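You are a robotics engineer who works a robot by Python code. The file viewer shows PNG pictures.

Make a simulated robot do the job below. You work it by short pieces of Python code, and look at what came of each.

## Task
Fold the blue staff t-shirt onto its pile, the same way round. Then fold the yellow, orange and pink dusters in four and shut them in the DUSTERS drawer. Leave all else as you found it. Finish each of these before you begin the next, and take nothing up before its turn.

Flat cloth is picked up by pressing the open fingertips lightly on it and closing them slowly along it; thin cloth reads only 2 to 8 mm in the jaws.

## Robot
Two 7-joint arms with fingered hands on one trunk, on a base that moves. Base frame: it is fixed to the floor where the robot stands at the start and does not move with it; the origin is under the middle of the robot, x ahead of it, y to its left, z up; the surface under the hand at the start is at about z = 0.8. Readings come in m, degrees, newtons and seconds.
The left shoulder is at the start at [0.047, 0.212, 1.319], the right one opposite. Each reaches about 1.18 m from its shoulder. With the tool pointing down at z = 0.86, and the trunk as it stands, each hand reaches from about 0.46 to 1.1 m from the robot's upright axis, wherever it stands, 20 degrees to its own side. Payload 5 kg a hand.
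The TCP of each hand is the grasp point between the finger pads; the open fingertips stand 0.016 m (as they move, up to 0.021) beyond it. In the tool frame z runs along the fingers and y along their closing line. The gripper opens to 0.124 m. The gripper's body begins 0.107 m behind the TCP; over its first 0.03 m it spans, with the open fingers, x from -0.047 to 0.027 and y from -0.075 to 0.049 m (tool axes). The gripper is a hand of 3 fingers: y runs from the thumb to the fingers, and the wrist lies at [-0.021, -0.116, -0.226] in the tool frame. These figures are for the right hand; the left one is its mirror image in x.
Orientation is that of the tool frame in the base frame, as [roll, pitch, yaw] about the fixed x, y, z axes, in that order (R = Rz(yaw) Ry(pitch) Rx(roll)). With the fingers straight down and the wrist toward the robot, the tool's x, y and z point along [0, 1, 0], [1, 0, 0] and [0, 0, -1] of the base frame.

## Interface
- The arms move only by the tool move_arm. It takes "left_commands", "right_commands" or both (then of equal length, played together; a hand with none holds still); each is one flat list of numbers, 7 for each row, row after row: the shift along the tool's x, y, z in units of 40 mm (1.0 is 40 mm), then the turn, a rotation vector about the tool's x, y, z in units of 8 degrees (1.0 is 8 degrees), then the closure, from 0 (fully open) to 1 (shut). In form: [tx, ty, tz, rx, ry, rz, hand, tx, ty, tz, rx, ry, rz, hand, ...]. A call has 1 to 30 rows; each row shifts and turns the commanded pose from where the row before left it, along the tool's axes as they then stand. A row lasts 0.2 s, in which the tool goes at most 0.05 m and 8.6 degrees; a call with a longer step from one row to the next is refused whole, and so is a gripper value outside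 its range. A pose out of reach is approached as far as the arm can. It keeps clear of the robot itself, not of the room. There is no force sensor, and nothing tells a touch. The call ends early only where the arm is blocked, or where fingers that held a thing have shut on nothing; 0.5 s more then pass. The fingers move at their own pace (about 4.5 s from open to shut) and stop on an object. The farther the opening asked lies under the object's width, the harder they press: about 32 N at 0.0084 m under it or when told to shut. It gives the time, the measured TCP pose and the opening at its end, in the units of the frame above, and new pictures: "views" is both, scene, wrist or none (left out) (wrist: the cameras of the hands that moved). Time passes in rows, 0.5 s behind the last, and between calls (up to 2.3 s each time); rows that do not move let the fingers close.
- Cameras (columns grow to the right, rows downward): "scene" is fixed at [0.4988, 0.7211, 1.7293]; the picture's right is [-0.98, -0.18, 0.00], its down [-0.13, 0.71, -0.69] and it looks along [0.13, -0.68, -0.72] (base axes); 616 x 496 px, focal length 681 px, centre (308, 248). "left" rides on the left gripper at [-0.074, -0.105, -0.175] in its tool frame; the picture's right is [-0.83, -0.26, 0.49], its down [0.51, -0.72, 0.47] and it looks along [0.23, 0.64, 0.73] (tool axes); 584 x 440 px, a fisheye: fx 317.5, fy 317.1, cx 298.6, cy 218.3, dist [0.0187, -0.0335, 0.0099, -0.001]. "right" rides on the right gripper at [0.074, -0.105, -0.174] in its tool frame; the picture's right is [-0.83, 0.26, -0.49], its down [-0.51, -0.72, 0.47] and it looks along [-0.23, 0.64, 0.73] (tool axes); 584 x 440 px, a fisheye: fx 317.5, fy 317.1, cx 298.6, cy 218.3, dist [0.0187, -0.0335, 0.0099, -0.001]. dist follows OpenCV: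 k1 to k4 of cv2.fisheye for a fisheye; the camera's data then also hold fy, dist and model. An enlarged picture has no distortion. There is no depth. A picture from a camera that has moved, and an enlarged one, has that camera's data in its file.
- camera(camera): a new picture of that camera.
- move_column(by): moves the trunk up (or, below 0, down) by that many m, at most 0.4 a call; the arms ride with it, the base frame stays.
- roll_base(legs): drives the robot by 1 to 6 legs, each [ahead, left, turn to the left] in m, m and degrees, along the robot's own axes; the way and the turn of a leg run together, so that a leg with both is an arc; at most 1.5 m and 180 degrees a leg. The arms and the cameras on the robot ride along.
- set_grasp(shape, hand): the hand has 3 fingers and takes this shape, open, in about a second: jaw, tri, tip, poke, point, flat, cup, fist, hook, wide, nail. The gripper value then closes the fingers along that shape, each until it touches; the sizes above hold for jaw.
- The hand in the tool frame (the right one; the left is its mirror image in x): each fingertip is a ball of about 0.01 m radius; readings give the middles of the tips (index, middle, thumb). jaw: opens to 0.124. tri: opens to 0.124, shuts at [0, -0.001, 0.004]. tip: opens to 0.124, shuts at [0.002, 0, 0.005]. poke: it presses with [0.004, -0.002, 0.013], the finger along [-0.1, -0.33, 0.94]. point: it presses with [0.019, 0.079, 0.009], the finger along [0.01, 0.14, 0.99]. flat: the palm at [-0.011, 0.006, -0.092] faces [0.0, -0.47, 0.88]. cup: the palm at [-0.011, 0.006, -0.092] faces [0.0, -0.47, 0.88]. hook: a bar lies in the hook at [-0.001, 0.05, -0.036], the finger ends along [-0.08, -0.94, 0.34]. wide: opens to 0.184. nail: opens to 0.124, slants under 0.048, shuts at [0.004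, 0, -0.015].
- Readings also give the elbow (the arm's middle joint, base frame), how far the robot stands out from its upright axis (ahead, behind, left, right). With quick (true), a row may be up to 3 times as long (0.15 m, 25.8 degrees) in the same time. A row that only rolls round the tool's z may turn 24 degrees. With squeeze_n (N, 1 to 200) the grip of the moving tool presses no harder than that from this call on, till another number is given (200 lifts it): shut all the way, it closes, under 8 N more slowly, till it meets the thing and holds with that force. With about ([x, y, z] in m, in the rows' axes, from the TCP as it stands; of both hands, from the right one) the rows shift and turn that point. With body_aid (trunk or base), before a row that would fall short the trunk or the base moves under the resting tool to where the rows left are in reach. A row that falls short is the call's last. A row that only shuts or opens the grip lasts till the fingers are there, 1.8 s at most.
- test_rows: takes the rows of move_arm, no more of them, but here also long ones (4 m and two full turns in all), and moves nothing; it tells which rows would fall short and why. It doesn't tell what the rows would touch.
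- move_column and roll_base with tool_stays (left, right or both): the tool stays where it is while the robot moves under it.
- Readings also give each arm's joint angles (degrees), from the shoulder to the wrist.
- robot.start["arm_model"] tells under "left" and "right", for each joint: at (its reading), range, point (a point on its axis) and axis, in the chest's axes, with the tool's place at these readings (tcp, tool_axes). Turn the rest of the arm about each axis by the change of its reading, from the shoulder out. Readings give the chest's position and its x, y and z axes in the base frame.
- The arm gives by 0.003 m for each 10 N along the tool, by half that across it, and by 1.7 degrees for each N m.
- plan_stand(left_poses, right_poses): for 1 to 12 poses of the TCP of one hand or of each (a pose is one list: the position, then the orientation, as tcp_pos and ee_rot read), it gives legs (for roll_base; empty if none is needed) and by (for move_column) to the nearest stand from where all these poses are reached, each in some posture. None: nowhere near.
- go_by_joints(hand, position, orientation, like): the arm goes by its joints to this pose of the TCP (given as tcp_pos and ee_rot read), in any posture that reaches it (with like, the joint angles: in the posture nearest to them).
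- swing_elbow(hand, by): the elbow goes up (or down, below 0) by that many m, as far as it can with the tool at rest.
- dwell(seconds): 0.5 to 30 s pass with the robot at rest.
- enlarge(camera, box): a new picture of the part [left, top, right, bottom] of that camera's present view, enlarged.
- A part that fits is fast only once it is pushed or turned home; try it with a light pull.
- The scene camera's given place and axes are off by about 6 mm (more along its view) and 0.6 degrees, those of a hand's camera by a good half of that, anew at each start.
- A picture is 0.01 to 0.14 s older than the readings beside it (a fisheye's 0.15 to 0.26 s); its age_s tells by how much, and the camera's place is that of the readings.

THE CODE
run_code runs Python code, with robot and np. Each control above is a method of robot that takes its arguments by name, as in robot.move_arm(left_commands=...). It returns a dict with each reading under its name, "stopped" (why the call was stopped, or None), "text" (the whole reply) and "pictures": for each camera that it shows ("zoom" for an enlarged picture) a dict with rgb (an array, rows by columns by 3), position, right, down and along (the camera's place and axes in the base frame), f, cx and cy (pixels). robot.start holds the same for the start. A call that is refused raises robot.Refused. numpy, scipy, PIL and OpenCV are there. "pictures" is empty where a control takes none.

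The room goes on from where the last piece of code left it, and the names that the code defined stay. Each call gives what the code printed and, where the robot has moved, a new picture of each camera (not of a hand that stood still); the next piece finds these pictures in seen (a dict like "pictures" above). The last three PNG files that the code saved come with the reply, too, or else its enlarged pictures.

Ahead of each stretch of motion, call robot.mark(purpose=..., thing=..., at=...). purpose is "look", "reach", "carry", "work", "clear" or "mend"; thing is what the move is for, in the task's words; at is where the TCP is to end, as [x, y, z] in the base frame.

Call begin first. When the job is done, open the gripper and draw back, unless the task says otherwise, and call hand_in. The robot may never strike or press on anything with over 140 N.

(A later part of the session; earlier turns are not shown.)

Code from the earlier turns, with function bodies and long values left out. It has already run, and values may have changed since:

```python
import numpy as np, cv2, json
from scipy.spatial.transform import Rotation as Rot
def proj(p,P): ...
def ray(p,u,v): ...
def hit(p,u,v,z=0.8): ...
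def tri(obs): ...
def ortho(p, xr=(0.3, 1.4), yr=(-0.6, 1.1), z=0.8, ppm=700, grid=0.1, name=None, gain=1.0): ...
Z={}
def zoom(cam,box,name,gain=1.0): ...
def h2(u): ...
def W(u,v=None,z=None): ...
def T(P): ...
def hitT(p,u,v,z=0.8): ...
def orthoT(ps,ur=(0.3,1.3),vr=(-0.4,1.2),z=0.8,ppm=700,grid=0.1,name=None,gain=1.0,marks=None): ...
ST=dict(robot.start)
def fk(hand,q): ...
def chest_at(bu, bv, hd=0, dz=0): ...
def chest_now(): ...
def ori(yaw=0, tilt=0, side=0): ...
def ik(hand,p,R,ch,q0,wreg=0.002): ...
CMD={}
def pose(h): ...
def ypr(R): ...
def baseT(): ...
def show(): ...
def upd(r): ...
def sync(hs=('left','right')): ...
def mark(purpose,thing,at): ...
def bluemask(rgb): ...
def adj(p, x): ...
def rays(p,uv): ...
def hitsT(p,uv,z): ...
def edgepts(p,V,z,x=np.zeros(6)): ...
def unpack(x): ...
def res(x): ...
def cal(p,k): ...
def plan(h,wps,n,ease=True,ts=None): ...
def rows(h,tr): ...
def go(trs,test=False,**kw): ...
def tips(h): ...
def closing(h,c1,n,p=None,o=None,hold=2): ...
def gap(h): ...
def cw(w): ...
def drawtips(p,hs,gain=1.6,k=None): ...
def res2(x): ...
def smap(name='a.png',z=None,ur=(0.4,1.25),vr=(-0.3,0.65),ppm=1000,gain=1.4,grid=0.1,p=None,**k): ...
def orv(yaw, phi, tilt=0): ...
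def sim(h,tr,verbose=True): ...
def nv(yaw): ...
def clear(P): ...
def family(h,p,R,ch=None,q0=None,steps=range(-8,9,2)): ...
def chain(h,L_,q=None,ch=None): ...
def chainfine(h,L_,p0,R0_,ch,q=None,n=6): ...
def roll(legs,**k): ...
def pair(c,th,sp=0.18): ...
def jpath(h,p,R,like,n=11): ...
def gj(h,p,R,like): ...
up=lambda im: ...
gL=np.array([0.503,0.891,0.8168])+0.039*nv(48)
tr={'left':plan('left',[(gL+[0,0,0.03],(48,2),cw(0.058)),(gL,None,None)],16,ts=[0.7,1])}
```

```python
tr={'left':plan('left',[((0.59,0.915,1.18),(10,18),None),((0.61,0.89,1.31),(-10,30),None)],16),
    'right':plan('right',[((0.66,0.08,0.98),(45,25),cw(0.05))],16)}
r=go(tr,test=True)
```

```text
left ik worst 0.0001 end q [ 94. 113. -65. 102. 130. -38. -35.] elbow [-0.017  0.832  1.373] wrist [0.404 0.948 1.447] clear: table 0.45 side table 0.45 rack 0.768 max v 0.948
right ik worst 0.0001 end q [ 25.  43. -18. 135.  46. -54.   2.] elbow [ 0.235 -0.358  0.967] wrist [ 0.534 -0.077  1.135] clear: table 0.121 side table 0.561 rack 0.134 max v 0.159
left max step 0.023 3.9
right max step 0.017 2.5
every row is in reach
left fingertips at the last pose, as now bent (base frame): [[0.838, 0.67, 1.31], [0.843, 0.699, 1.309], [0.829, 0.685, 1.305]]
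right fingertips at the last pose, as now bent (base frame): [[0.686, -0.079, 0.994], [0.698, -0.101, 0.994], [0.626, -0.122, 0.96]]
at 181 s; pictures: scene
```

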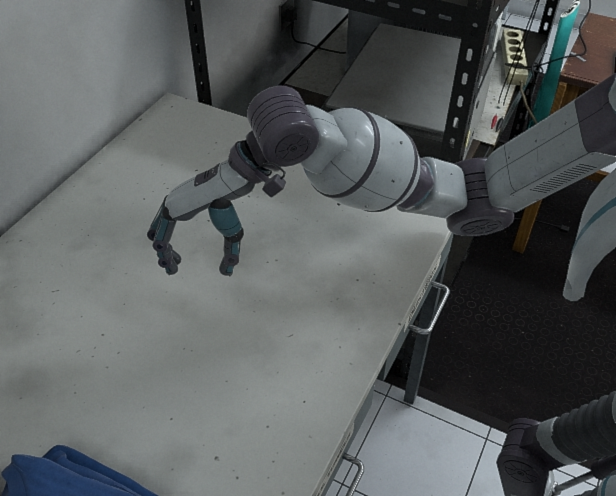

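```python
tr={'left':plan('left',[((0.59,0.915,1.18),(12,18),None),((0.61,0.885,1.31),(0,30),None)],16),
    'right':plan('right',[((0.67,0.08,0.98),(40,22),cw(0.05))],16)}
mark('carry','yellow duster',[0.61,0.885,1.31])
r=go(tr); show(); print(gap('left'))
zoom('right',[0,0,200,200],'z2',1.6);
```

```text
t 184.6 stopped None base [0.102 0.17  1.9  ] chest z 1.3236
left: T[0.6108, 0.8855, 1.3084] ori[ 0.2 30.2 -0. ] w=0.0003 elbow[-0.036  0.818  1.41 ] q=[84.9, 116.7, -60.7, 108.4, 116.2, -27.2, -15.0] dev(mm)[ 0.8  0.5 -1.6] [ 0.  -0.2  0.2]
right: T[0.6704, 0.0801, 0.9816] ori[40.  22.2 -0.2] w=0.0487 elbow[ 0.252 -0.339  0.954] q=[27.4, 40.3, -19.1, 135.2, 39.8, -60.4, 8.4] dev(mm)[0.4 0.1 1.6] [-0.  -0.3 -0.1]
[0.019 0.021]
z2 (584, 584, 3) {'position': array([ 0.488, -0.107,  1.102]), 'right': array([ 0.389, -0.733,  0.557]), 'down': array([-0.242, -0.665, -0.706]), 'along': array([ 0.889,  0.14 , -0.437]), 'f': 280.1, 'cx': 600.5, 'cy': 600.5, 'age_s': 0.22}
at 185 s; pictures: scene, right, left, z2.png
```

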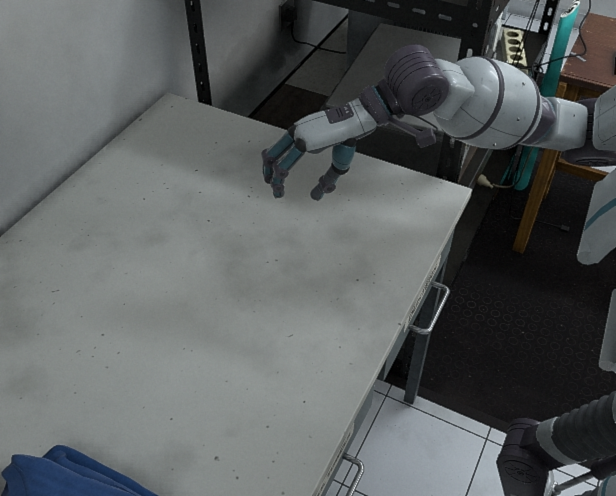

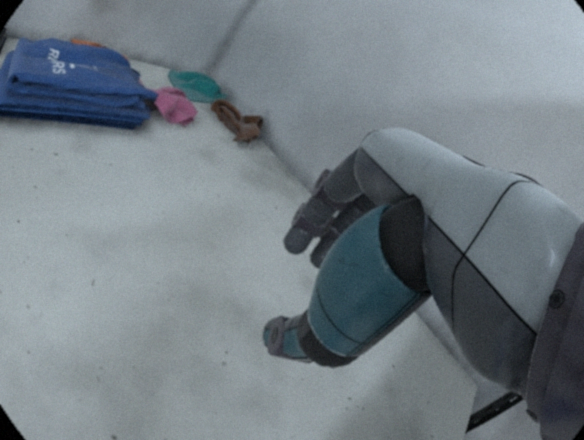

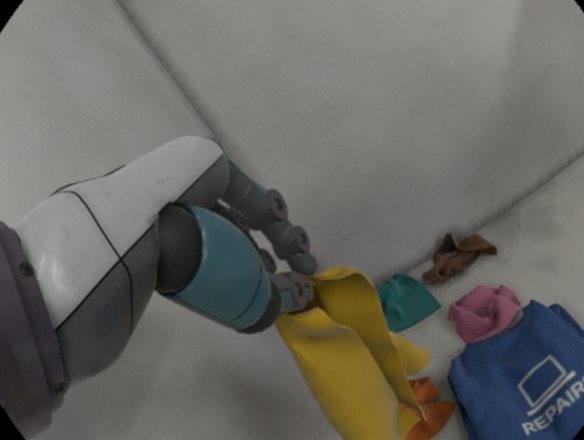

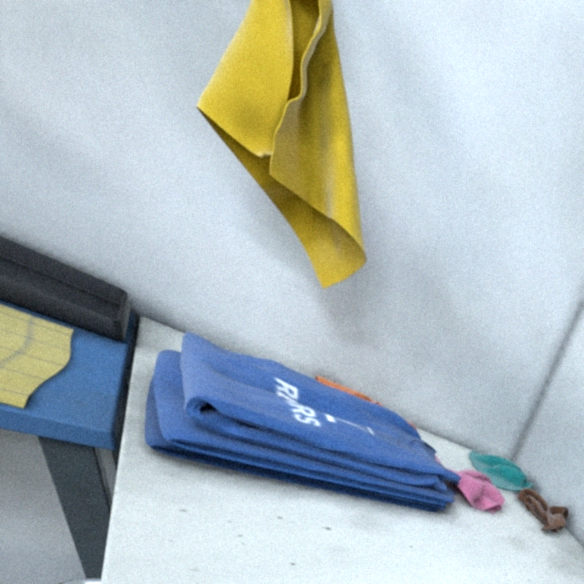

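```python
pz=cal(Z['z2'],'right')
def atv(p,u,v,v0):
    d=T(ray(p,u,v));o=T(p['position']); return o+d*(v0-o[1])/d[1]
print(atv(pz,325,287,0.88),atv(pz,270,165,0.86))
tr={'left':plan('left',[((0.72,0.62,1.32),orv(-35,25,8),None),((0.80,0.36,1.29),orv(-70,28,5),None),((0.82,0.20,1.25),orv(-85,25,5),None)],24)}
r=go(tr,test=True)
```

```text
[0.654 0.88  1.014] [0.588 0.86  1.11 ]
left ik worst 0.0 end q [ 97.  39. -57. 106.  86. -67. -33.] elbow [0.521 0.669 1.252] wrist [0.738 0.336 1.448] clear: table 0.452 side table 0.452 rack 0.641 max v 0.896
left max step 0.039 5.0
every row is in reach
left fingertips at the last pose, as now bent (base frame): [[0.831, -0.043, 1.24], [0.858, -0.04, 1.254], [0.843, -0.029, 1.245]]
at 187 s; pictures: scene
```

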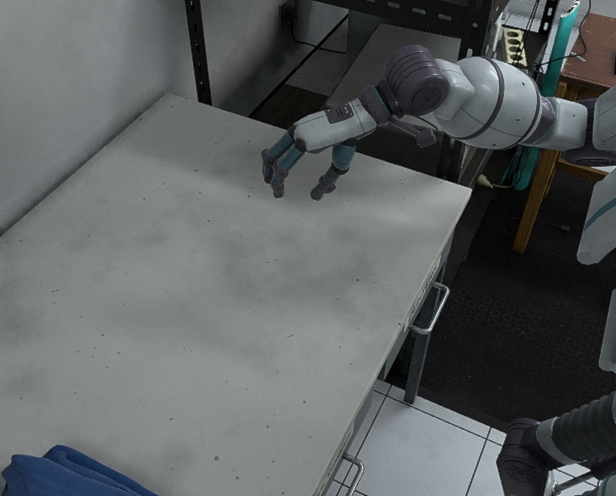

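```python
tr={'left':plan('left',[((0.71,0.62,1.25),orv(-35,22,8),None),((0.79,0.38,1.19),orv(-70,20,5),None),((0.81,0.24,1.14),orv(-85,18,0),None)],24)}
r=go(tr,test=True)
if 'short' not in r['text']:
    mark('carry','yellow duster',[0.81,0.24,1.14])
    r=go(tr); show(); print(gap('left'))
    zoom('right',[60,0,330,240],'z2',1.5);zoom('scene',[100,160,300,360],'z3',1.5)
```

```text
left ik worst 0.0 end q [ 93.  43. -63. 106.  87. -66. -34.] elbow [0.495 0.694 1.226] wrist [0.751 0.357 1.358] clear: table 0.426 side table 0.426 rack 0.662 max v 0.897
left max step 0.038 5.1
every row is in reach
left fingertips at the last pose, as now bent (base frame): [[0.832, -0.002, 1.13], [0.86, 0.001, 1.141], [0.844, 0.012, 1.135]]
t 192.3 stopped None base [0.103 0.17  1.9  ] chest z 1.3252
left: T[0.8111, 0.2407, 1.1388] ori[-85.2   1.7  18. ] w=0.0003 elbow[0.493 0.695 1.23 ] q=[92.5, 42.9, -63.9, 105.9, 86.9, -65.4, -34.1] dev(mm)[ 1.1  0.7 -1.2] [-0.2 -0.1  0.1]
right: T[0.67, 0.0797, 0.9815] ori[40.  22.1 -0.2] w=0.0487 elbow[ 0.251 -0.339  0.955] q=[27.0, 40.3, -19.2, 135.1, 39.7, -60.2, 8.4] dev(mm)[-0.  -0.3  1.5] [-0.1 -0.2 -0.1]
[0.019 0.021]
z2 (584, 584, 3) {'position': array([ 0.487, -0.107,  1.102]), 'right': array([ 0.389, -0.733,  0.558]), 'down': array([-0.242, -0.665, -0.706]), 'along': array([ 0.889,  0.14 , -0.437]), 'f': 437.0, 'cx': 532.0, 'cy': 517.0, 'age_s': 0.245}
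z3 (496, 616, 3) {'position': array([0.499, 0.721, 1.729]), 'right': array([-0.983, -0.185,  0.   ]), 'down': array([-0.133,  0.709, -0.692]), 'along': array([ 0.128, -0.68 , -0.722]), 'f': 1689.8, 'cx': 575.8, 'cy': 218.2, 'age_s': 0.038}
at 193 s; pictures: scene, left, z2.png, z3.png
```

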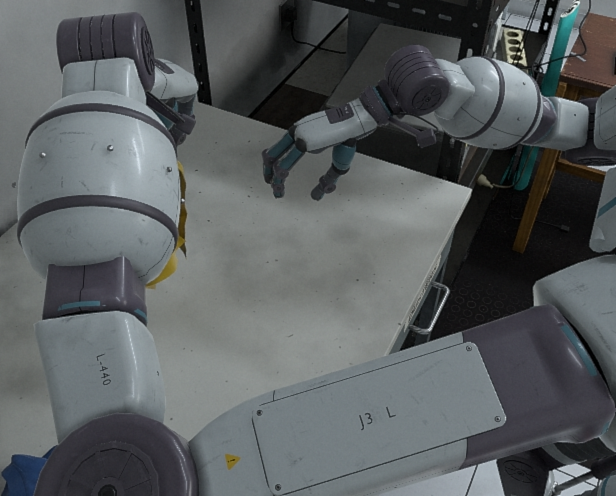

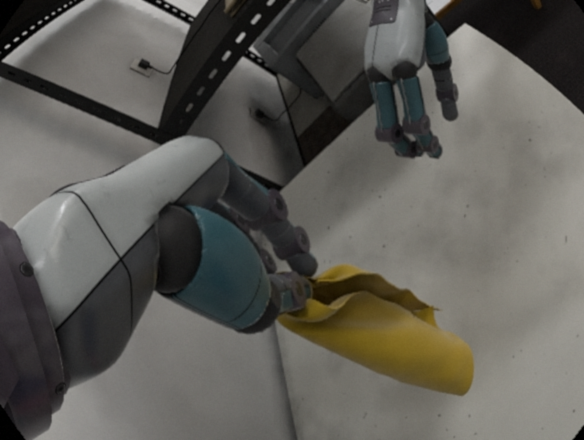

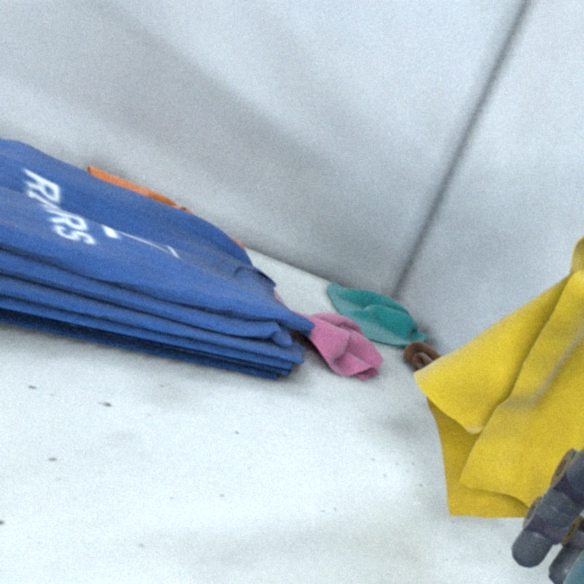

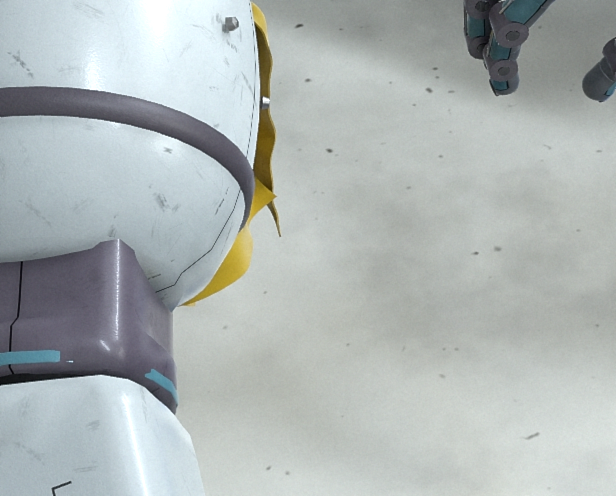

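```python
pl=zoom('left',[290,240,490,410],'z1',1.5);pr=zoom('right',[240,90,420,270],'z2',1.5)
print(T(pl['position']),T(pr['position']))
```

```text
z1 (584, 584, 3) {'position': array([0.745, 0.139, 1.279]), 'right': array([-0.58 ,  0.357, -0.733]), 'down': array([ 0.753,  0.578, -0.315]), 'along': array([ 0.311, -0.734, -0.604]), 'f': 694.2, 'cx': 21.2, 'cy': -14.1, 'age_s': 0.221}
z2 (584, 584, 3) {'position': array([ 0.487, -0.107,  1.102]), 'right': array([ 0.389, -0.734,  0.557]), 'down': array([-0.242, -0.665, -0.706]), 'along': array([ 0.889,  0.14 , -0.437]), 'f': 937.0, 'cx': 184.6, 'cy': 422.2, 'age_s': 0.216}
[0.678 0.339 1.279] [0.498 0.031 1.102]
at 196 s; pictures: z1.png, z2.png
```

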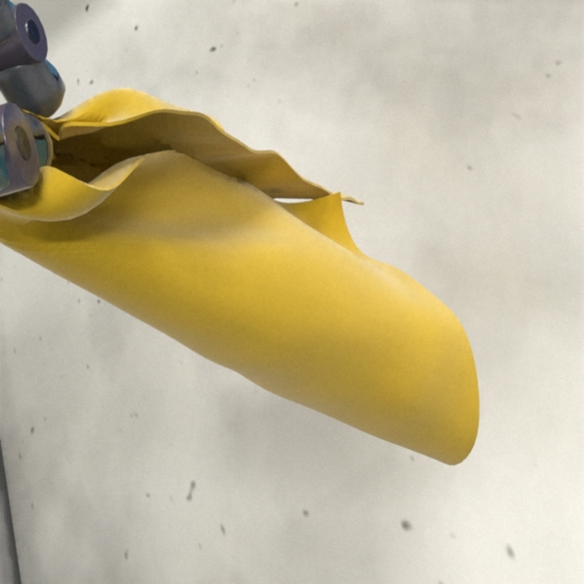

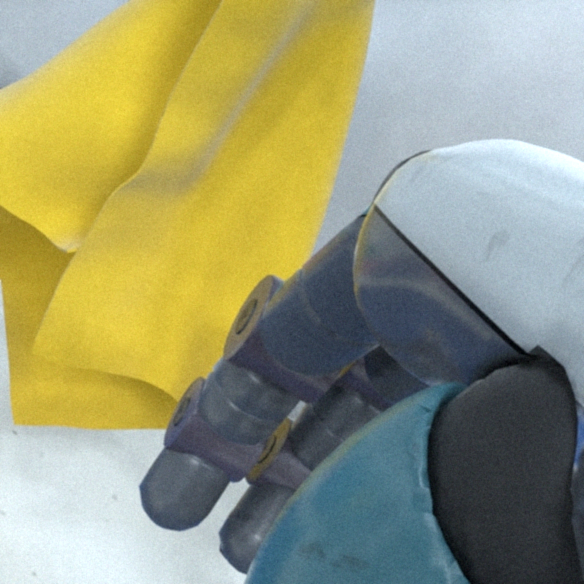

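```python
cl,cr,cs=cal(pl,'left'),cal(pr,'right'),cal(Z['z3'],'scene')
for nm,a,b,c in [('c1',(364,203),(31,351),(280,237)),('c2',(340,193),(72,251),(277,196))]:
    X,e=tri([(cl,*a),(cr,*b),(cs,*c)]);print(nm,T(X),np.round(e,4))
def curvetri(pa,ua,pb,cb):
    # point ua in pa against polyline cb in pb
    cb=np.array(cb,float); pts=np.concatenate([np.linspace(cb[i],cb[i+1],30) for i in range(len(cb)-1)])
    best=min((tri([(pa,*ua),(pb,*q)]) for q in pts),key=lambda t:t[1][0]); return T(best[0]),round(best[1][0],4)
edge=[(31,351),(55,290),(78,248),(110,195),(140,168),(165,110),(190,60),(222,0)]
for ua in [(330,195),(300,178),(275,153),(245,147),(210,117),(170,111)]: print(ua,curvetri(cl,ua,cr,edge))
print('bulge',curvetri(cr,(0,205),cl,[(440,295),(470,335),(480,400),(472,450),(455,464)]))
print('low tip',atv(cr,14,425,0.24), 'lower edge of wing 1',atv(cr,100,370,0.2),atv(cr,175,400,0.2))
```

```text
c1 [0.79  0.24  0.916] [0.004 0.001 0.003]
c2 [0.782 0.245 0.964] [0.003 0.001 0.004]
(330, 195) (array([0.786, 0.246, 0.974]), np.float64(0.0))
(300, 178) (array([0.785, 0.243, 1.   ]), np.float64(0.0))
(275, 153) (array([0.779, 0.24 , 1.026]), np.float64(0.0))
(245, 147) (array([0.778, 0.243, 1.051]), np.float64(0.0001))
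(210, 117) (array([0.773, 0.239, 1.075]), np.float64(0.0015))
(170, 111) (array([0.779, 0.237, 1.079]), np.float64(0.008))
bulge (array([0.775, 0.289, 0.955]), np.float64(0.0049))
low tip [0.809 0.24  0.87 ] lower edge of wing 1 [0.778 0.2   0.943] [0.847 0.2   0.923]
at 196 s; pictures: none, as the robot has not moved
```

```python
def horiz(az,down=0,hand='right'):
    # tool z along azimuth az (T frame), pitched down; +x up
    z=np.array([np.cos(np.radians(az))*np.cos(np.radians(down)),np.sin(np.radians(az))*np.cos(np.radians(down)),-np.sin(np.radians(down))])
    y=np.array([np.sin(np.radians(az)),-np.cos(np.radians(az)),0]); x=np.cross(y,z); return np.array([x,y,z]).T
Rl=Rot.from_euler('z',70,degrees=True).as_matrix()@CMD['left'][1]
pL=np.array([0.82,0.27,1.25]); c1=pL+Rot.from_euler('z',70,degrees=True).as_matrix()@(np.array([0.79,0.24,0.916])-pose('left')[0]); print(c1,ypr(Rl))
Rl2=Rot.from_euler('y',-12,degrees=True).as_matrix()@Rl
pre=c1+[0,0,0.026]-0.10*nv(29)
tr={'left':plan('left',[(pL,Rl2,None)],17),'right':plan('right',[(pre,horiz(29,3),cw(0.035))],17)}
r=go(tr,test=True)
```

```text
[0.813 0.25  1.027] [-15.244   1.543  17.936]
left ik worst 0.0 end q [102.  37. -66. 118.  40. -97.  45.] elbow [0.534 0.655 1.284] wrist [0.647 0.255 1.436] clear: table 0.432 side table 0.432 rack 0.56 max v 0.706
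right ik worst 0.0 end q [  4. -20. -21. 126. -55. -32. 114.] elbow [0.065 0.131 0.88 ] wrist [0.472 0.193 1.044] clear: table 0.205 side table 0.448 rack 0.147 max v 0.193
left max step 0.009 5.4
right max step 0.012 8.5
every row is in reach
left fingertips at the last pose, as now bent (base frame): [[0.87, 0.017, 1.242], [0.874, 0.045, 1.253], [0.86, 0.034, 1.245]]
right fingertips at the last pose, as now bent (base frame): [[0.767, -0.04, 1.063], [0.766, -0.04, 1.038], [0.75, 0.028, 1.053]]
at 196 s; pictures: scene
```

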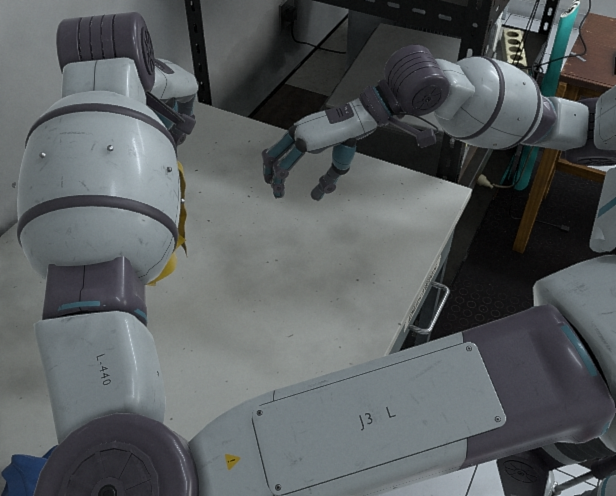

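```python
Rz=Rot.from_euler('z',92,degrees=True).as_matrix()
Rl=Rz@CMD['left'][1]; pL=np.array([0.84,0.24,1.24]); c1=pL+Rz@(np.array([0.79,0.24,0.916])-pose('left')[0]); print(c1)
Rl2=Rot.from_euler('y',-22,degrees=True).as_matrix()@Rl
pre=c1+[0,0,0.026]-0.10*nv(51)
tr={'left':plan('left',[(pL,Rl2,None)],20),'right':plan('right',[(pre,horiz(51,3),cw(0.035))],20)}
r=go(tr,test=True)
if 'short' not in r['text']:
    mark('reach','yellow duster',pre)
    r=go(tr); show(); print(gap('left'))
```

```text
[0.841 0.219 1.017]
left ik worst 0.0 end q [  98.   27.  -67.  115.   21. -112.   62.] elbow [0.57  0.585 1.247] wrist [0.652 0.177 1.399] clear: table 0.431 side table 0.431 rack 0.482 max v 0.704
right ik worst 0.0002 end q [ 13. -18.   1. 125.  23. -38.  51.] elbow [0.143 0.102 0.861] wrist [0.546 0.038 1.034] clear: table 0.169 side table 0.482 rack 0.141 max v 0.102
left max step 0.007 6.0
right max step 0.009 6.5
every row is in reach
left fingertips at the last pose, as now bent (base frame): [[0.887, -0.015, 1.235], [0.88, 0.014, 1.242], [0.872, -0.002, 1.234]]
right fingertips at the last pose, as now bent (base frame): [[0.812, -0.105, 1.054], [0.811, -0.105, 1.029], [0.771, -0.048, 1.043]]
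t 200.8 stopped None base [0.103 0.17  1.9  ] chest z 1.3248
left: T[0.8412, 0.2409, 1.2382] ori[ 7.1 23.3 15.4] w=0.0 elbow[0.57  0.586 1.246] q=[97.6, 27.4, -67.1, 114.9, 21.1, -111.6, 61.9] dev(mm)[ 1.2  0.9 -1.8] [ 0.2  0.1 -0.2]
right: T[0.7791, 0.1407, 1.0451] ori[-39.1  -0.1  87.2] w=0.035 elbow[ 0.155 -0.029  0.839] q=[14.7, -0.8, -8.8, 124.9, 6.0, -33.5, 81.8] dev(mm)[ 0.6 -0.5  1.9] [ 0.2 -0.  -0.1]
[0.019 0.021]
at 201 s; pictures: scene, right, left
```

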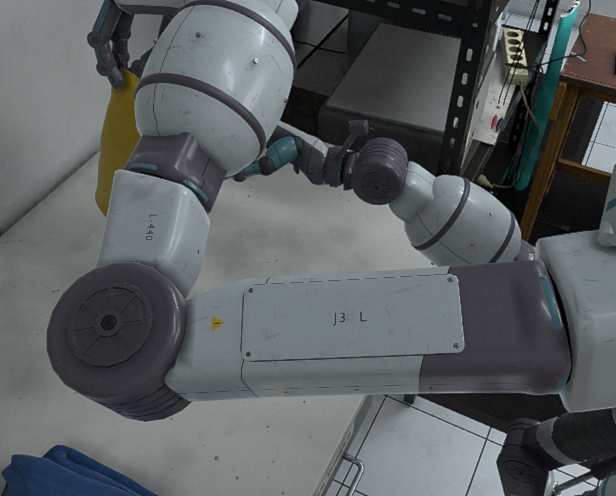

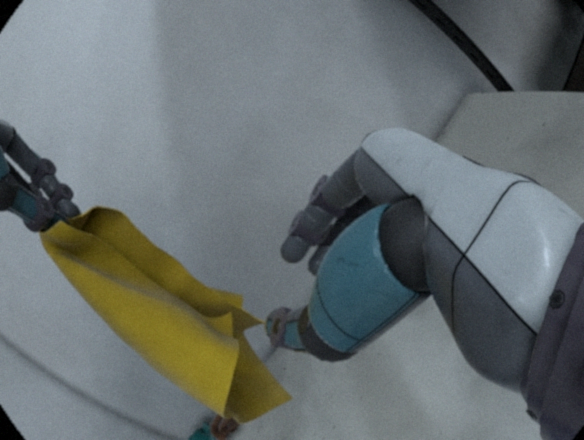

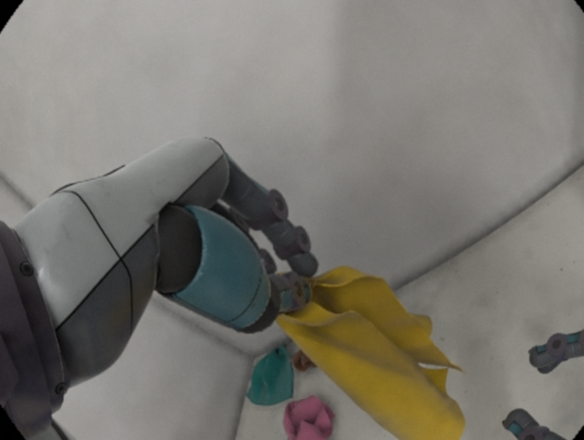

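```python
pl=zoom('left',[380,290,500,420],'z1',1.5);pr=zoom('right',[180,270,320,430],'z2',1.5)
print(T(pl['position']),T(pr['position']))
```

```text
z1 (584, 584, 3) {'position': array([ 0.703, -0.092,  1.334]), 'right': array([-0.069, -0.667, -0.742]), 'down': array([-0.436,  0.689, -0.579]), 'along': array([ 0.897,  0.283, -0.338]), 'f': 888.6, 'cx': -221.9, 'cy': -209.0, 'age_s': 0.251}
z2 (584, 584, 3) {'position': array([ 0.588, -0.091,  1.127]), 'right': array([-0.289, -0.52 , -0.804]), 'down': array([-0.05 ,  0.847, -0.53 ]), 'along': array([ 0.956, -0.113, -0.27 ]), 'f': 870.3, 'cx': 460.7, 'cy': -143.6, 'age_s': 0.214}
[0.701 0.105 1.334] [0.591 0.075 1.127]
at 202 s; pictures: z1.png, z2.png
```

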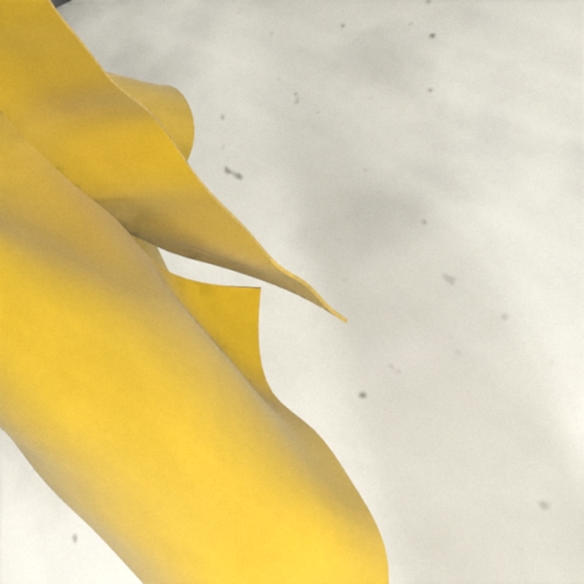

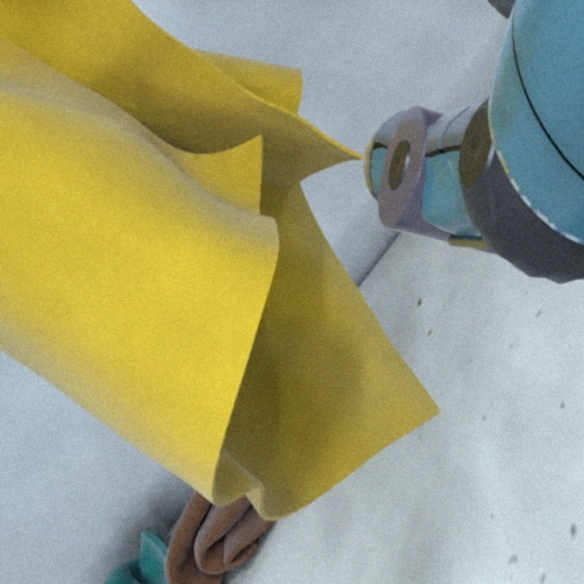

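```python
cl,cr=cal(pl,'left'),cal(pr,'right')
for nm,a,b in [('c1',(347,321),(362,158)),('c2',(261,288),(262,135))]:
    X,e=tri([(cl,*a),(cr,*b)]);print(nm,T(X),np.round(e,4))
top=[(362,158),(330,137),(297,115),(250,92),(215,68),(190,48),(160,28),(130,0)]
for ua in [(310,288),(272,258),(230,215),(187,162),(150,115),(107,73)]: print('edge',ua,curvetri(cl,ua,cr,top))
low=[(347,321),(300,295),(260,279),(200,261),(160,246),(130,232)]
for ub in [(335,165),(303,182),(285,190),(265,205)]: print('lower',ub,curvetri(cr,ub,cl,low))
print('bulge',curvetri(cr,(277,225),cl,[(262,370),(275,400),(320,440),(360,490),(385,550)]))
print([ (T(cr['position'])+T(ray(cr,440,411))*t).round(3) for t in (0.33,0.36,0.39,0.42)])
```

```text
c1 [0.836 0.214 1.022] [0.001 0.001]
c2 [0.836 0.222 1.054] [0.001 0.001]
edge (310, 288) (array([0.829, 0.206, 1.061]), np.float64(0.0))
edge (272, 258) (array([0.83 , 0.206, 1.08 ]), np.float64(0.0004))
edge (230, 215) (array([0.846, 0.215, 1.077]), np.float64(0.0006))
edge (187, 162) (array([0.863, 0.222, 1.08 ]), np.float64(0.0))
edge (150, 115) (array([0.862, 0.216, 1.108]), np.float64(0.0))
edge (107, 73) (array([0.887, 0.23 , 1.102]), np.float64(0.0))
lower (335, 165) (array([0.846, 0.225, 1.024]), np.float64(0.0))
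lower (303, 182) (array([0.857, 0.244, 1.025]), np.float64(0.0001))
lower (285, 190) (array([0.862, 0.253, 1.027]), np.float64(0.0))
lower (265, 205) (array([0.874, 0.27 , 1.026]), np.float64(0.0))
bulge (array([0.819, 0.236, 1.038]), np.float64(0.0))
[array([0.805, 0.261, 0.961]), array([0.825, 0.279, 0.946]), array([0.844, 0.296, 0.931]), array([0.864, 0.313, 0.916])]
at 202 s; pictures: none, as the robot has not moved
```

```python
R=horiz(55,-15); g=np.array([0.8545,0.235,1.041]); 
tr={'right':plan('right',[(g-0.075*R[:,2],R,cw(0.026)),(g,R,None)],14,ts=[0.4,1])}
r=go(tr,test=True)
if 'short' not in r['text']:
    mark('reach','yellow duster',g)
    r=go(tr); show()
    pl=zoom('left',[380,270,520,420],'z1',1.5);pr=zoom('right',[210,200,370,370],'z2',1.5)
```

```text
right ik worst 0.0002 end q [ 23.  -6. -14. 104.  12.  -8.  83.] elbow [0.225 0.016 0.847] wrist [0.638 0.127 0.962] clear: table 0.098 side table 0.481 rack 0.329 max v 0.127
right max step 0.011 3.8
every row is in reach
right fingertips at the last pose, as now bent (base frame): [[0.905, -0.029, 1.053], [0.911, -0.026, 1.029], [0.872, 0.014, 1.044]]
t 205.3 stopped None base [0.103 0.17  1.9  ] chest z 1.3238
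left: T[0.8412, 0.241, 1.239] ori[ 7.1 23.3 15.5] w=0.0 elbow[0.57  0.586 1.246] q=[97.8, 27.4, -67.0, 114.9, 21.2, -111.7, 61.7] dev(mm)[ 1.2  1.  -1. ] [ 0.3  0.1 -0.1]
right: T[0.8551, 0.2341, 1.0432] ori[-34.9   0.1 105.1] w=0.0264 elbow[0.23  0.005 0.846] q=[23.9, -4.1, -15.2, 104.2, 2.9, -8.0, 93.6] dev(mm)[ 0.6 -0.9  2.2] [ 0.  -0.1  0.1]
z1 (584, 584, 3) {'position': array([ 0.703, -0.092,  1.334]), 'right': array([-0.069, -0.667, -0.742]), 'down': array([-0.436,  0.689, -0.579]), 'along': array([ 0.897,  0.283, -0.338]), 'f': 759.5, 'cx': -198.5, 'cy': -127.8, 'age_s': 0.249}
z2 (584, 584, 3) {'position': array([ 0.675, -0.048,  1.068]), 'right': array([-0.036, -0.368, -0.929]), 'down': array([-0.001,  0.929, -0.369]), 'along': array([ 0.999, -0.013, -0.033]), 'f': 987.3, 'cx': 322.9, 'cy': 58.4, 'age_s': 0.212}
at 205 s; pictures: scene, right, z1.png, z2.png
```

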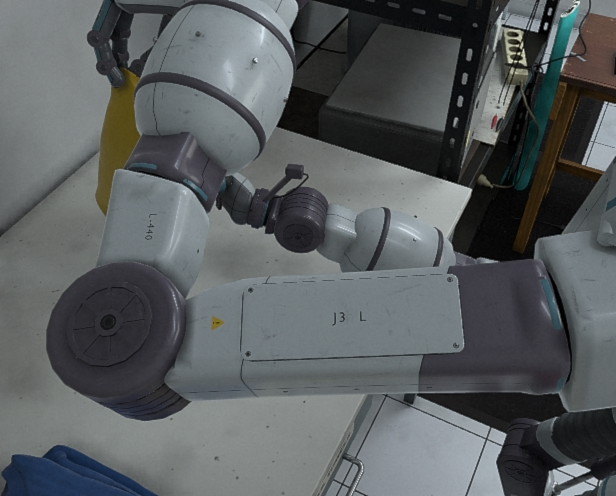

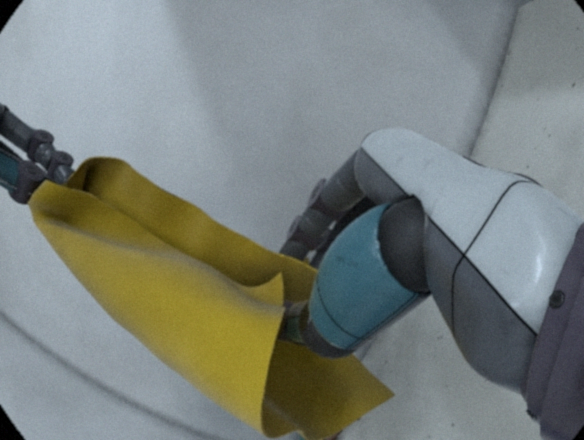

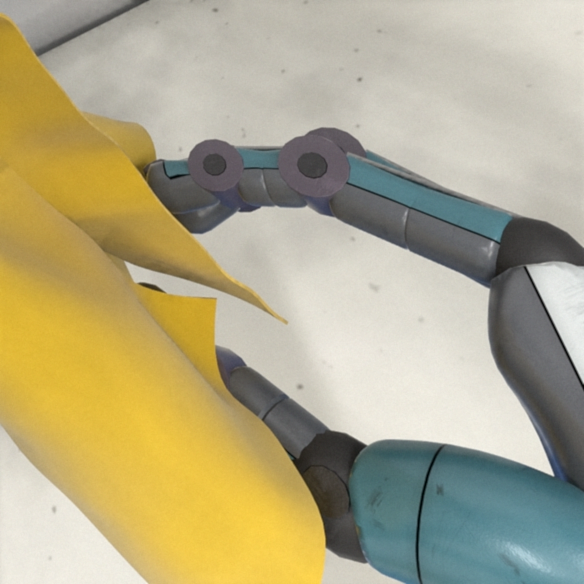

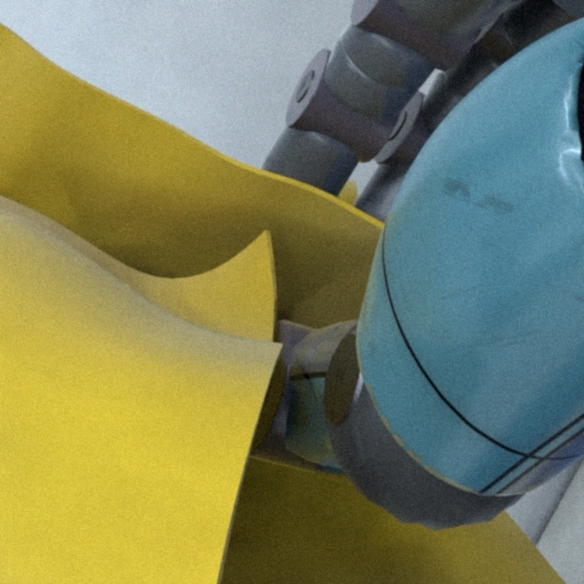

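```python
mark('reach','yellow duster',g)
r=go({'right':closing('right',1.0,5,None,None,2)}); show(); print(ST['right_fingertips'],gap('right'))
pl=zoom('left',[380,270,520,420],'z1',1.5);pr=zoom('right',[210,200,370,370],'z2',1.5)
```

```text
t 209.1 stopped None base [0.103 0.17  1.9  ] chest z 1.3239
left: T[0.841, 0.2411, 1.2387] ori[ 7.1 23.3 15.5] w=0.0 elbow[0.57  0.586 1.246] q=[97.7, 27.4, -67.0, 114.9, 21.2, -111.6, 61.7] dev(mm)[ 1.   1.1 -1.3] [ 0.3  0.1 -0.1]
right: T[0.8551, 0.2342, 1.043] ori[-34.9   0.1 105.1] w=0.0004 elbow[0.23  0.005 0.846] q=[23.9, -4.1, -15.2, 104.2, 2.9, -8.0, 93.6] dev(mm)[ 0.6 -0.8  2. ] [ 0.  -0.1  0.1]
[[0.0167, 0.0035, 0.0026], [-0.0147, 0.0062, 0.0028], [-0.0005, -0.0032, 0.0005]] [0.019 0.017]
z1 (584, 584, 3) {'position': array([ 0.703, -0.092,  1.334]), 'right': array([-0.069, -0.667, -0.742]), 'down': array([-0.436,  0.689, -0.579]), 'along': array([ 0.897,  0.283, -0.338]), 'f': 759.5, 'cx': -198.5, 'cy': -127.8, 'age_s': 0.22}
z2 (584, 584, 3) {'position': array([ 0.675, -0.048,  1.068]), 'right': array([-0.036, -0.369, -0.929]), 'down': array([-0.001,  0.929, -0.369]), 'along': array([ 0.999, -0.012, -0.034]), 'f': 987.3, 'cx': 322.9, 'cy': 58.4, 'age_s': 0.228}
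at 210 s; pictures: scene, right, z1.png, z2.png
```

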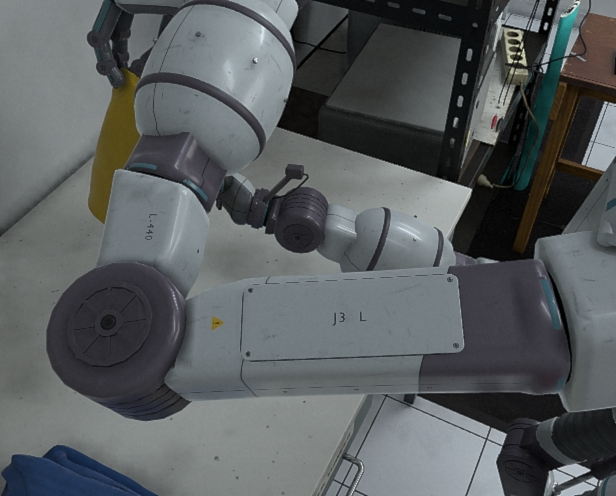

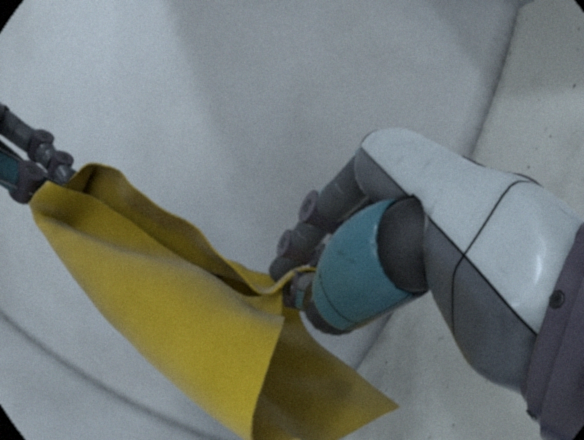

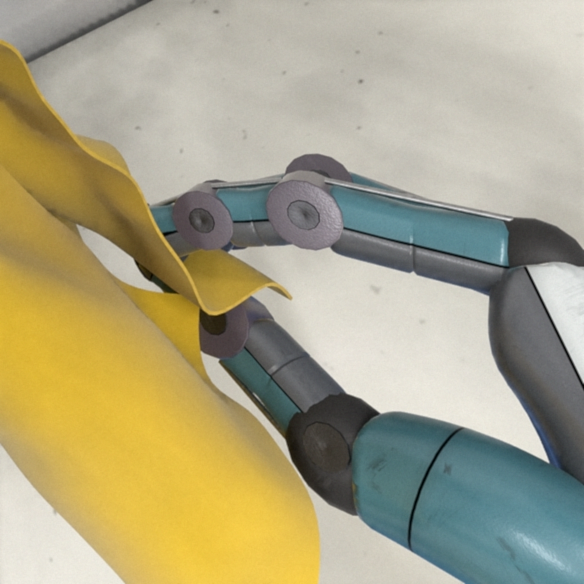

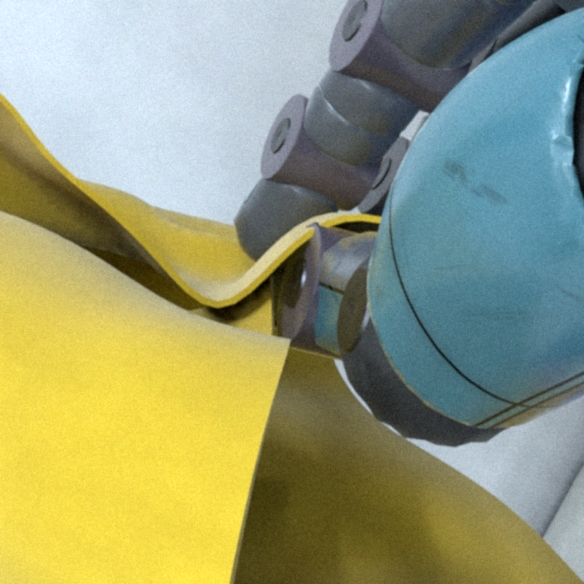

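```python
def oru(yaw,tilt,lean):
    # ori(yaw,tilt), then leaned so that the fingertips point toward +v by lean
    return Rot.from_euler('x',lean,degrees=True).as_matrix()@ori(yaw,tilt)
print(oru(0,0,20)[:,2])
def spread(c1,d1,oL,oR,n,sp=0.195):
    from scipy.spatial.transform import Slerp
    a,b=CMD['left'][0],CMD['right'][0]; c0=(a+b)/2; d0=(a-b); s0=np.linalg.norm(d0); d0=d0/s0; d1=np.array(d1,float)/np.linalg.norm(d1)
    ax=np.cross(d0,d1); an=np.arctan2(np.linalg.norm(ax),d0@d1); ax=ax/np.linalg.norm(ax)
    x=np.arange(1,n+1)/n; x=0.5*x+0.5*(0.5-0.5*np.cos(np.pi*x))
    sl={h:Slerp([0,1],Rot.from_matrix([CMD[h][1],o])) for h,o in(('left',oL),('right',oR))}; tr={'left':[],'right':[]}
    for t in x:
        c=c0+(np.array(c1)-c0)*t; d=Rot.from_rotvec(ax*an*t).apply(d0)*(s0+(sp-s0)*t-0.012*np.sin(np.pi*t))/2
        tr['left'].append((c+d,sl['left'](min(t,1)).as_matrix(),CMD['left'][2])); tr['right'].append((c-d,sl['right'](min(t,1)).as_matrix(),CMD['right'][2]))
    return tr
tr=spread((0.77,0.19,1.09),(0,1,0),oru(-5,18,-22),oru(5,18,22),24)
r=go(tr,test=True)
```

```text
[ 0.     0.342 -0.94 ]
left ik worst 0.0002 end q [ 66.  53. -51. 130.  30. -64.  74.] elbow [0.373 0.755 1.125] wrist [0.593 0.389 1.242] clear: table 0.332 side table 0.325 rack 0.488 max v 0.755
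right ik worst 0.0002 end q [ 54.  44. -36. 131.  26. -74.  66.] elbow [ 0.395 -0.35   1.04 ] wrist [ 0.593 -0.009  1.242] clear: table 0.106 side table 0.49 rack 0.057 max v 0.119
left max step 0.01 2.2
right max step 0.01 4.5
every row is in reach
left fingertips at the last pose, as now bent (base frame): [[0.828, 0.047, 1.093], [0.83, 0.076, 1.083], [0.816, 0.062, 1.087]]
right fingertips at the last pose, as now bent (base frame): [[0.776, -0.114, 1.094], [0.772, -0.138, 1.085], [0.763, -0.123, 1.089]]
at 212 s; pictures: scene
```

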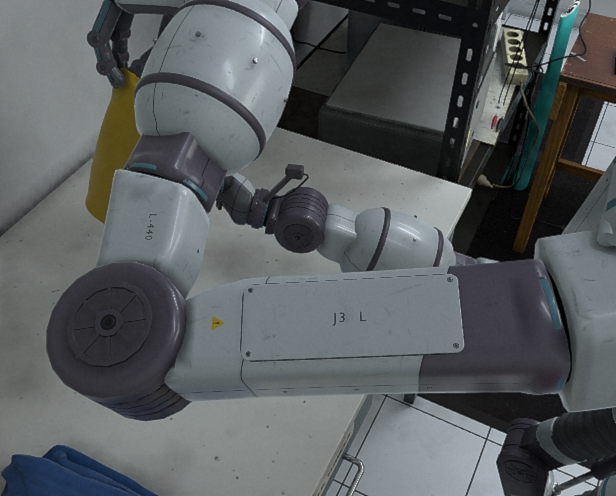

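```python
mark('carry','yellow duster',[0.73,0.235,1.04])
def roll(legs,**k):
    p0={h:pose(h) for h in CMD}; r=upd(robot.roll_base(legs=legs,**k))
    if r['stopped']: print('STOPPED',r['stopped'])
    sync(); return r
r=roll([[-0.12,-0.005,0]]); show()
tr=spread((0.65,0.19,1.09),(0,1,0),oru(-5,18,-22),oru(5,18,22),24)
r=go(tr,test=True)
```

```text
t 214.0 stopped None base [-0.016  0.159  2.   ] chest z 1.3241
left: T[0.7207, 0.2323, 1.2374] ori[ 7.1 23.4 15.2] w=0.0 elbow[0.448 0.578 1.245] q=[97.6, 27.4, -66.9, 115.1, 21.1, -111.5, 62.0] dev(mm)[0. 0. 0.] [0. 0. 0.]
right: T[0.7348, 0.226, 1.0423] ori[-34.9   0.1 105. ] w=0.0 elbow[ 0.108 -0.003  0.846] q=[23.9, -4.1, -15.2, 104.2, 2.9, -8.0, 93.6] dev(mm)[0. 0. 0.] [0. 0. 0.]
left ik worst 0.0002 end q [ 66.  54. -51. 130.  31. -63.  74.] elbow [0.247 0.753 1.13 ] wrist [0.473 0.389 1.242] clear: table 0.376 side table 0.33 rack 0.481 max v 0.753
right ik worst 0.0002 end q [ 54.  43. -37. 131.  25. -75.  66.] elbow [ 0.28  -0.35   1.035] wrist [ 0.473 -0.009  1.242] clear: table 0.139 side table 0.499 rack 0.156 max v 0.11
left max step 0.01 2.2
right max step 0.009 4.5
every row is in reach
left fingertips at the last pose, as now bent (base frame): [[0.711, 0.08, 1.095], [0.713, 0.108, 1.084], [0.699, 0.095, 1.089]]
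right fingertips at the last pose, as now bent (base frame): [[0.659, -0.081, 1.093], [0.656, -0.105, 1.084], [0.647, -0.09, 1.088]]
at 215 s; pictures: scene, right, left
```

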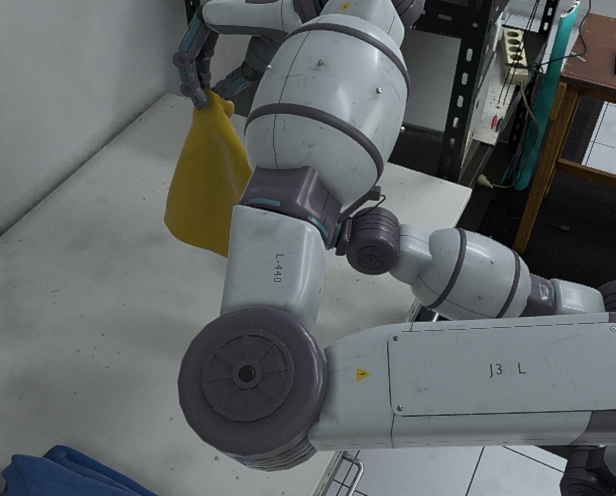

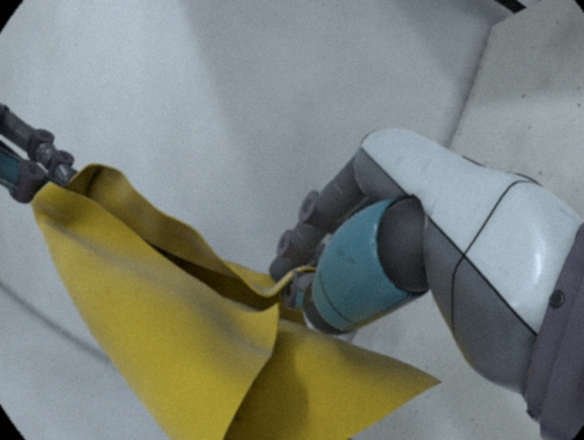

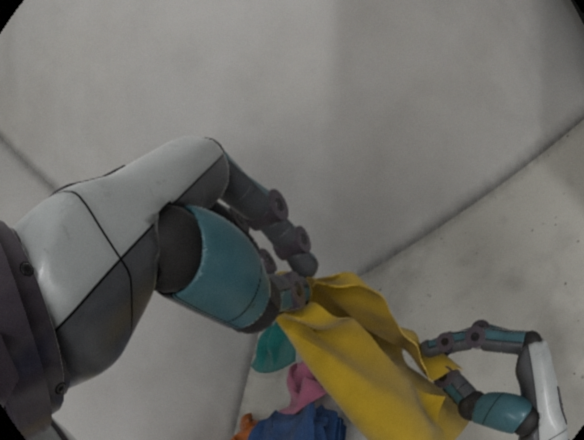

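```python
mark('work','yellow duster',[0.65,0.093,1.09])
r=go(tr); show(); print(gap('left'),gap('right'))
pl=zoom('left',[260,180,584,440],'z1',1.5);pr=zoom('right',[0,180,330,440],'z2',1.5)
```

```text
t 220.3 stopped None base [-0.017  0.159  2.   ] chest z 1.3237
left: T[0.6496, 0.2881, 1.0902] ori[  2.6  18.5 -23.3] w=0.0 elbow[0.246 0.752 1.128] q=[66.1, 54.2, -50.8, 129.6, 30.6, -62.9, 74.1] dev(mm)[-0.4  0.6  0.2] [-0.1  0.   0.2]
right: T[0.6486, 0.0925, 1.0901] ori[-2.5 18.6 23.3] w=0.0 elbow[ 0.28  -0.355  1.04 ] q=[54.9, 43.2, -37.5, 131.4, 24.8, -74.2, 67.2] dev(mm)[-1.4 -0.   0.1] [ 0.1 -0.1 -0.1]
[0.019 0.02 ] [0.015 0.018]
z1 (584, 584, 3) {'position': array([0.549, 0.135, 1.237]), 'right': array([-0.424, -0.883, -0.2  ]), 'down': array([-0.407,  0.383, -0.829]), 'along': array([ 0.809, -0.27 , -0.522]), 'f': 252.2, 'cx': 42.9, 'cy': 42.9, 'age_s': 0.247}
z2 (584, 584, 3) {'position': array([ 0.497, -0.042,  1.235]), 'right': array([-0.105, -0.974,  0.2  ]), 'down': array([-0.546, -0.112, -0.831]), 'along': array([ 0.831, -0.196, -0.52 ]), 'f': 251.4, 'cx': 538.9, 'cy': 44.7, 'age_s': 0.229}
at 221 s; pictures: scene, right, left, z1.png, z2.png
```

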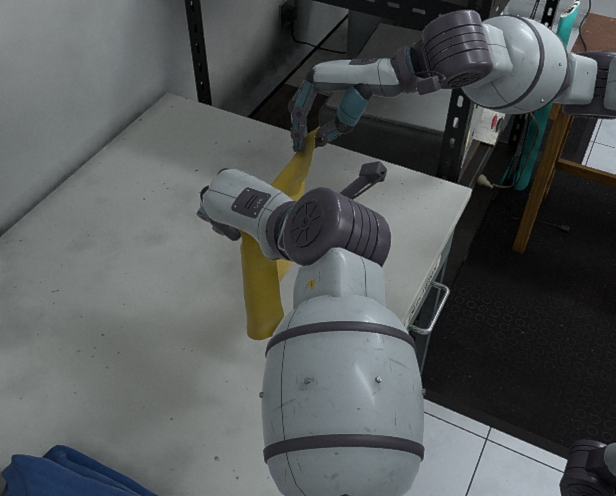

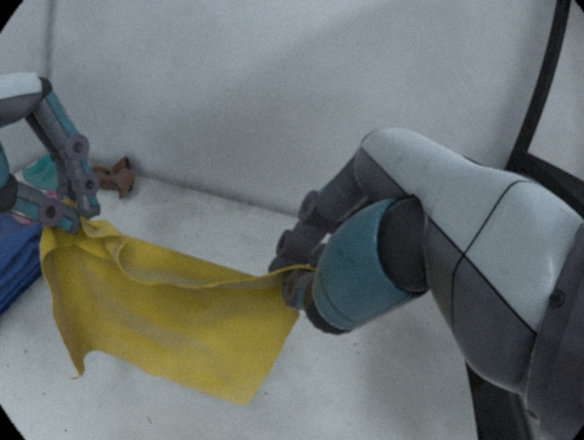

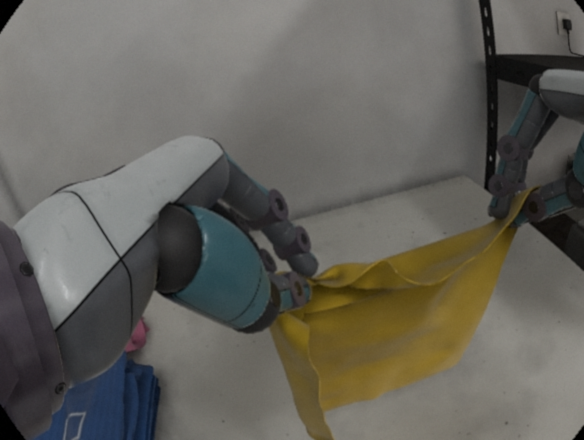

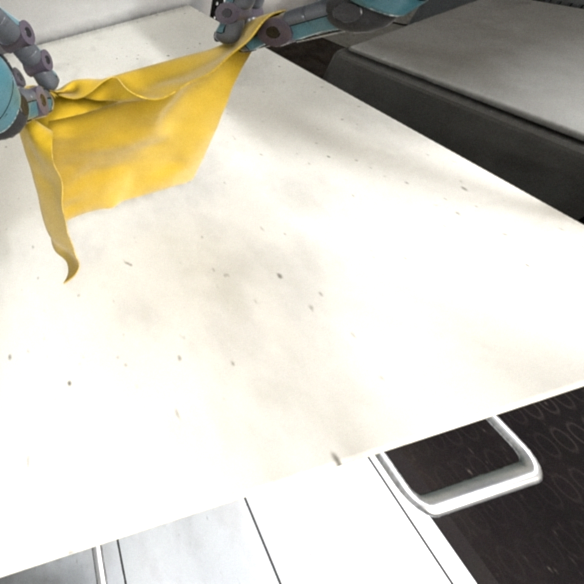

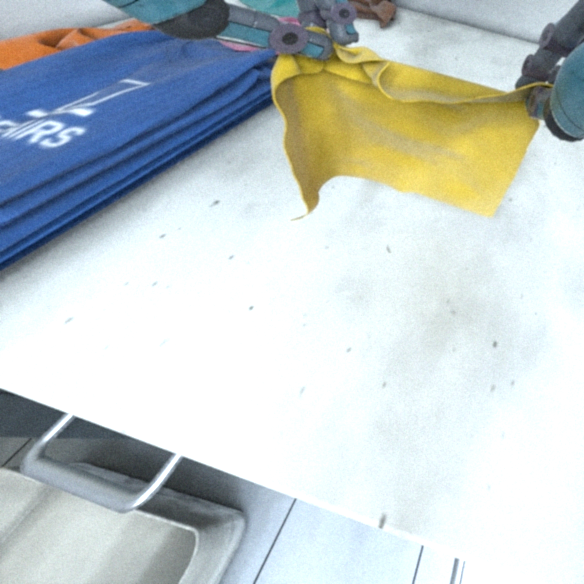

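```python
cl,cr=cal(pl,'left'),cal(pr,'right')
for nm,a,b in [('C',(192,181),(494,215)),('D',(65,283),(293,219))]:
    X,e=tri([(cl,*a),(cr,*b)]);print(nm,T(X),np.round(e,4))
bot=[(494,215),(450,204),(400,191),(360,178),(335,176),(320,187),(316,205),(305,216),(293,219)]
for ua in [(160,193),(125,203),(95,210),(68,218)]: print('bottom',ua,curvetri(cl,ua,cr,bot))
zoom('right',[20,170,190,390],'z2',1.6);zoom('left',[260,240,420,400],'z1',1.6);zoom('scene',[180,110,350,350],'z3',1.5)
```

```text
C [0.663 0.108 0.843] [0.002 0.002]
D [0.584 0.31  0.895] [0.001 0.001]
bottom (160, 193) (array([0.727, 0.114, 0.694]), np.float64(0.0004))
bottom (125, 203) (array([0.602, 0.233, 0.979]), np.float64(0.0008))
bottom (95, 210) (array([0.624, 0.259, 0.932]), np.float64(0.0018))
bottom (68, 218) (array([0.651, 0.292, 0.87 ]), np.float64(0.0022))
z2 (584, 584, 3) {'position': array([ 0.497, -0.042,  1.235]), 'right': array([-0.105, -0.974,  0.2  ]), 'down': array([-0.546, -0.112, -0.831]), 'along': array([ 0.831, -0.196, -0.52 ]), 'f': 528.6, 'cx': 768.8, 'cy': 112.0, 'age_s': 0.218}
z1 (584, 584, 3) {'position': array([0.549, 0.136, 1.237]), 'right': array([-0.424, -0.883, -0.2  ]), 'down': array([-0.407,  0.383, -0.829]), 'along': array([ 0.809, -0.27 , -0.522]), 'f': 951.4, 'cx': 140.3, 'cy': -65.7, 'age_s': 0.222}
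z3 (496, 616, 3) {'position': array([0.499, 0.721, 1.729]), 'right': array([-0.983, -0.185,  0.   ]), 'down': array([-0.133,  0.709, -0.692]), 'along': array([ 0.128, -0.68 , -0.722]), 'f': 1408.2, 'cx': 396.9, 'cy': 285.2, 'age_s': 0.025}
at 222 s; pictures: z2.png, z1.png, z3.png
```

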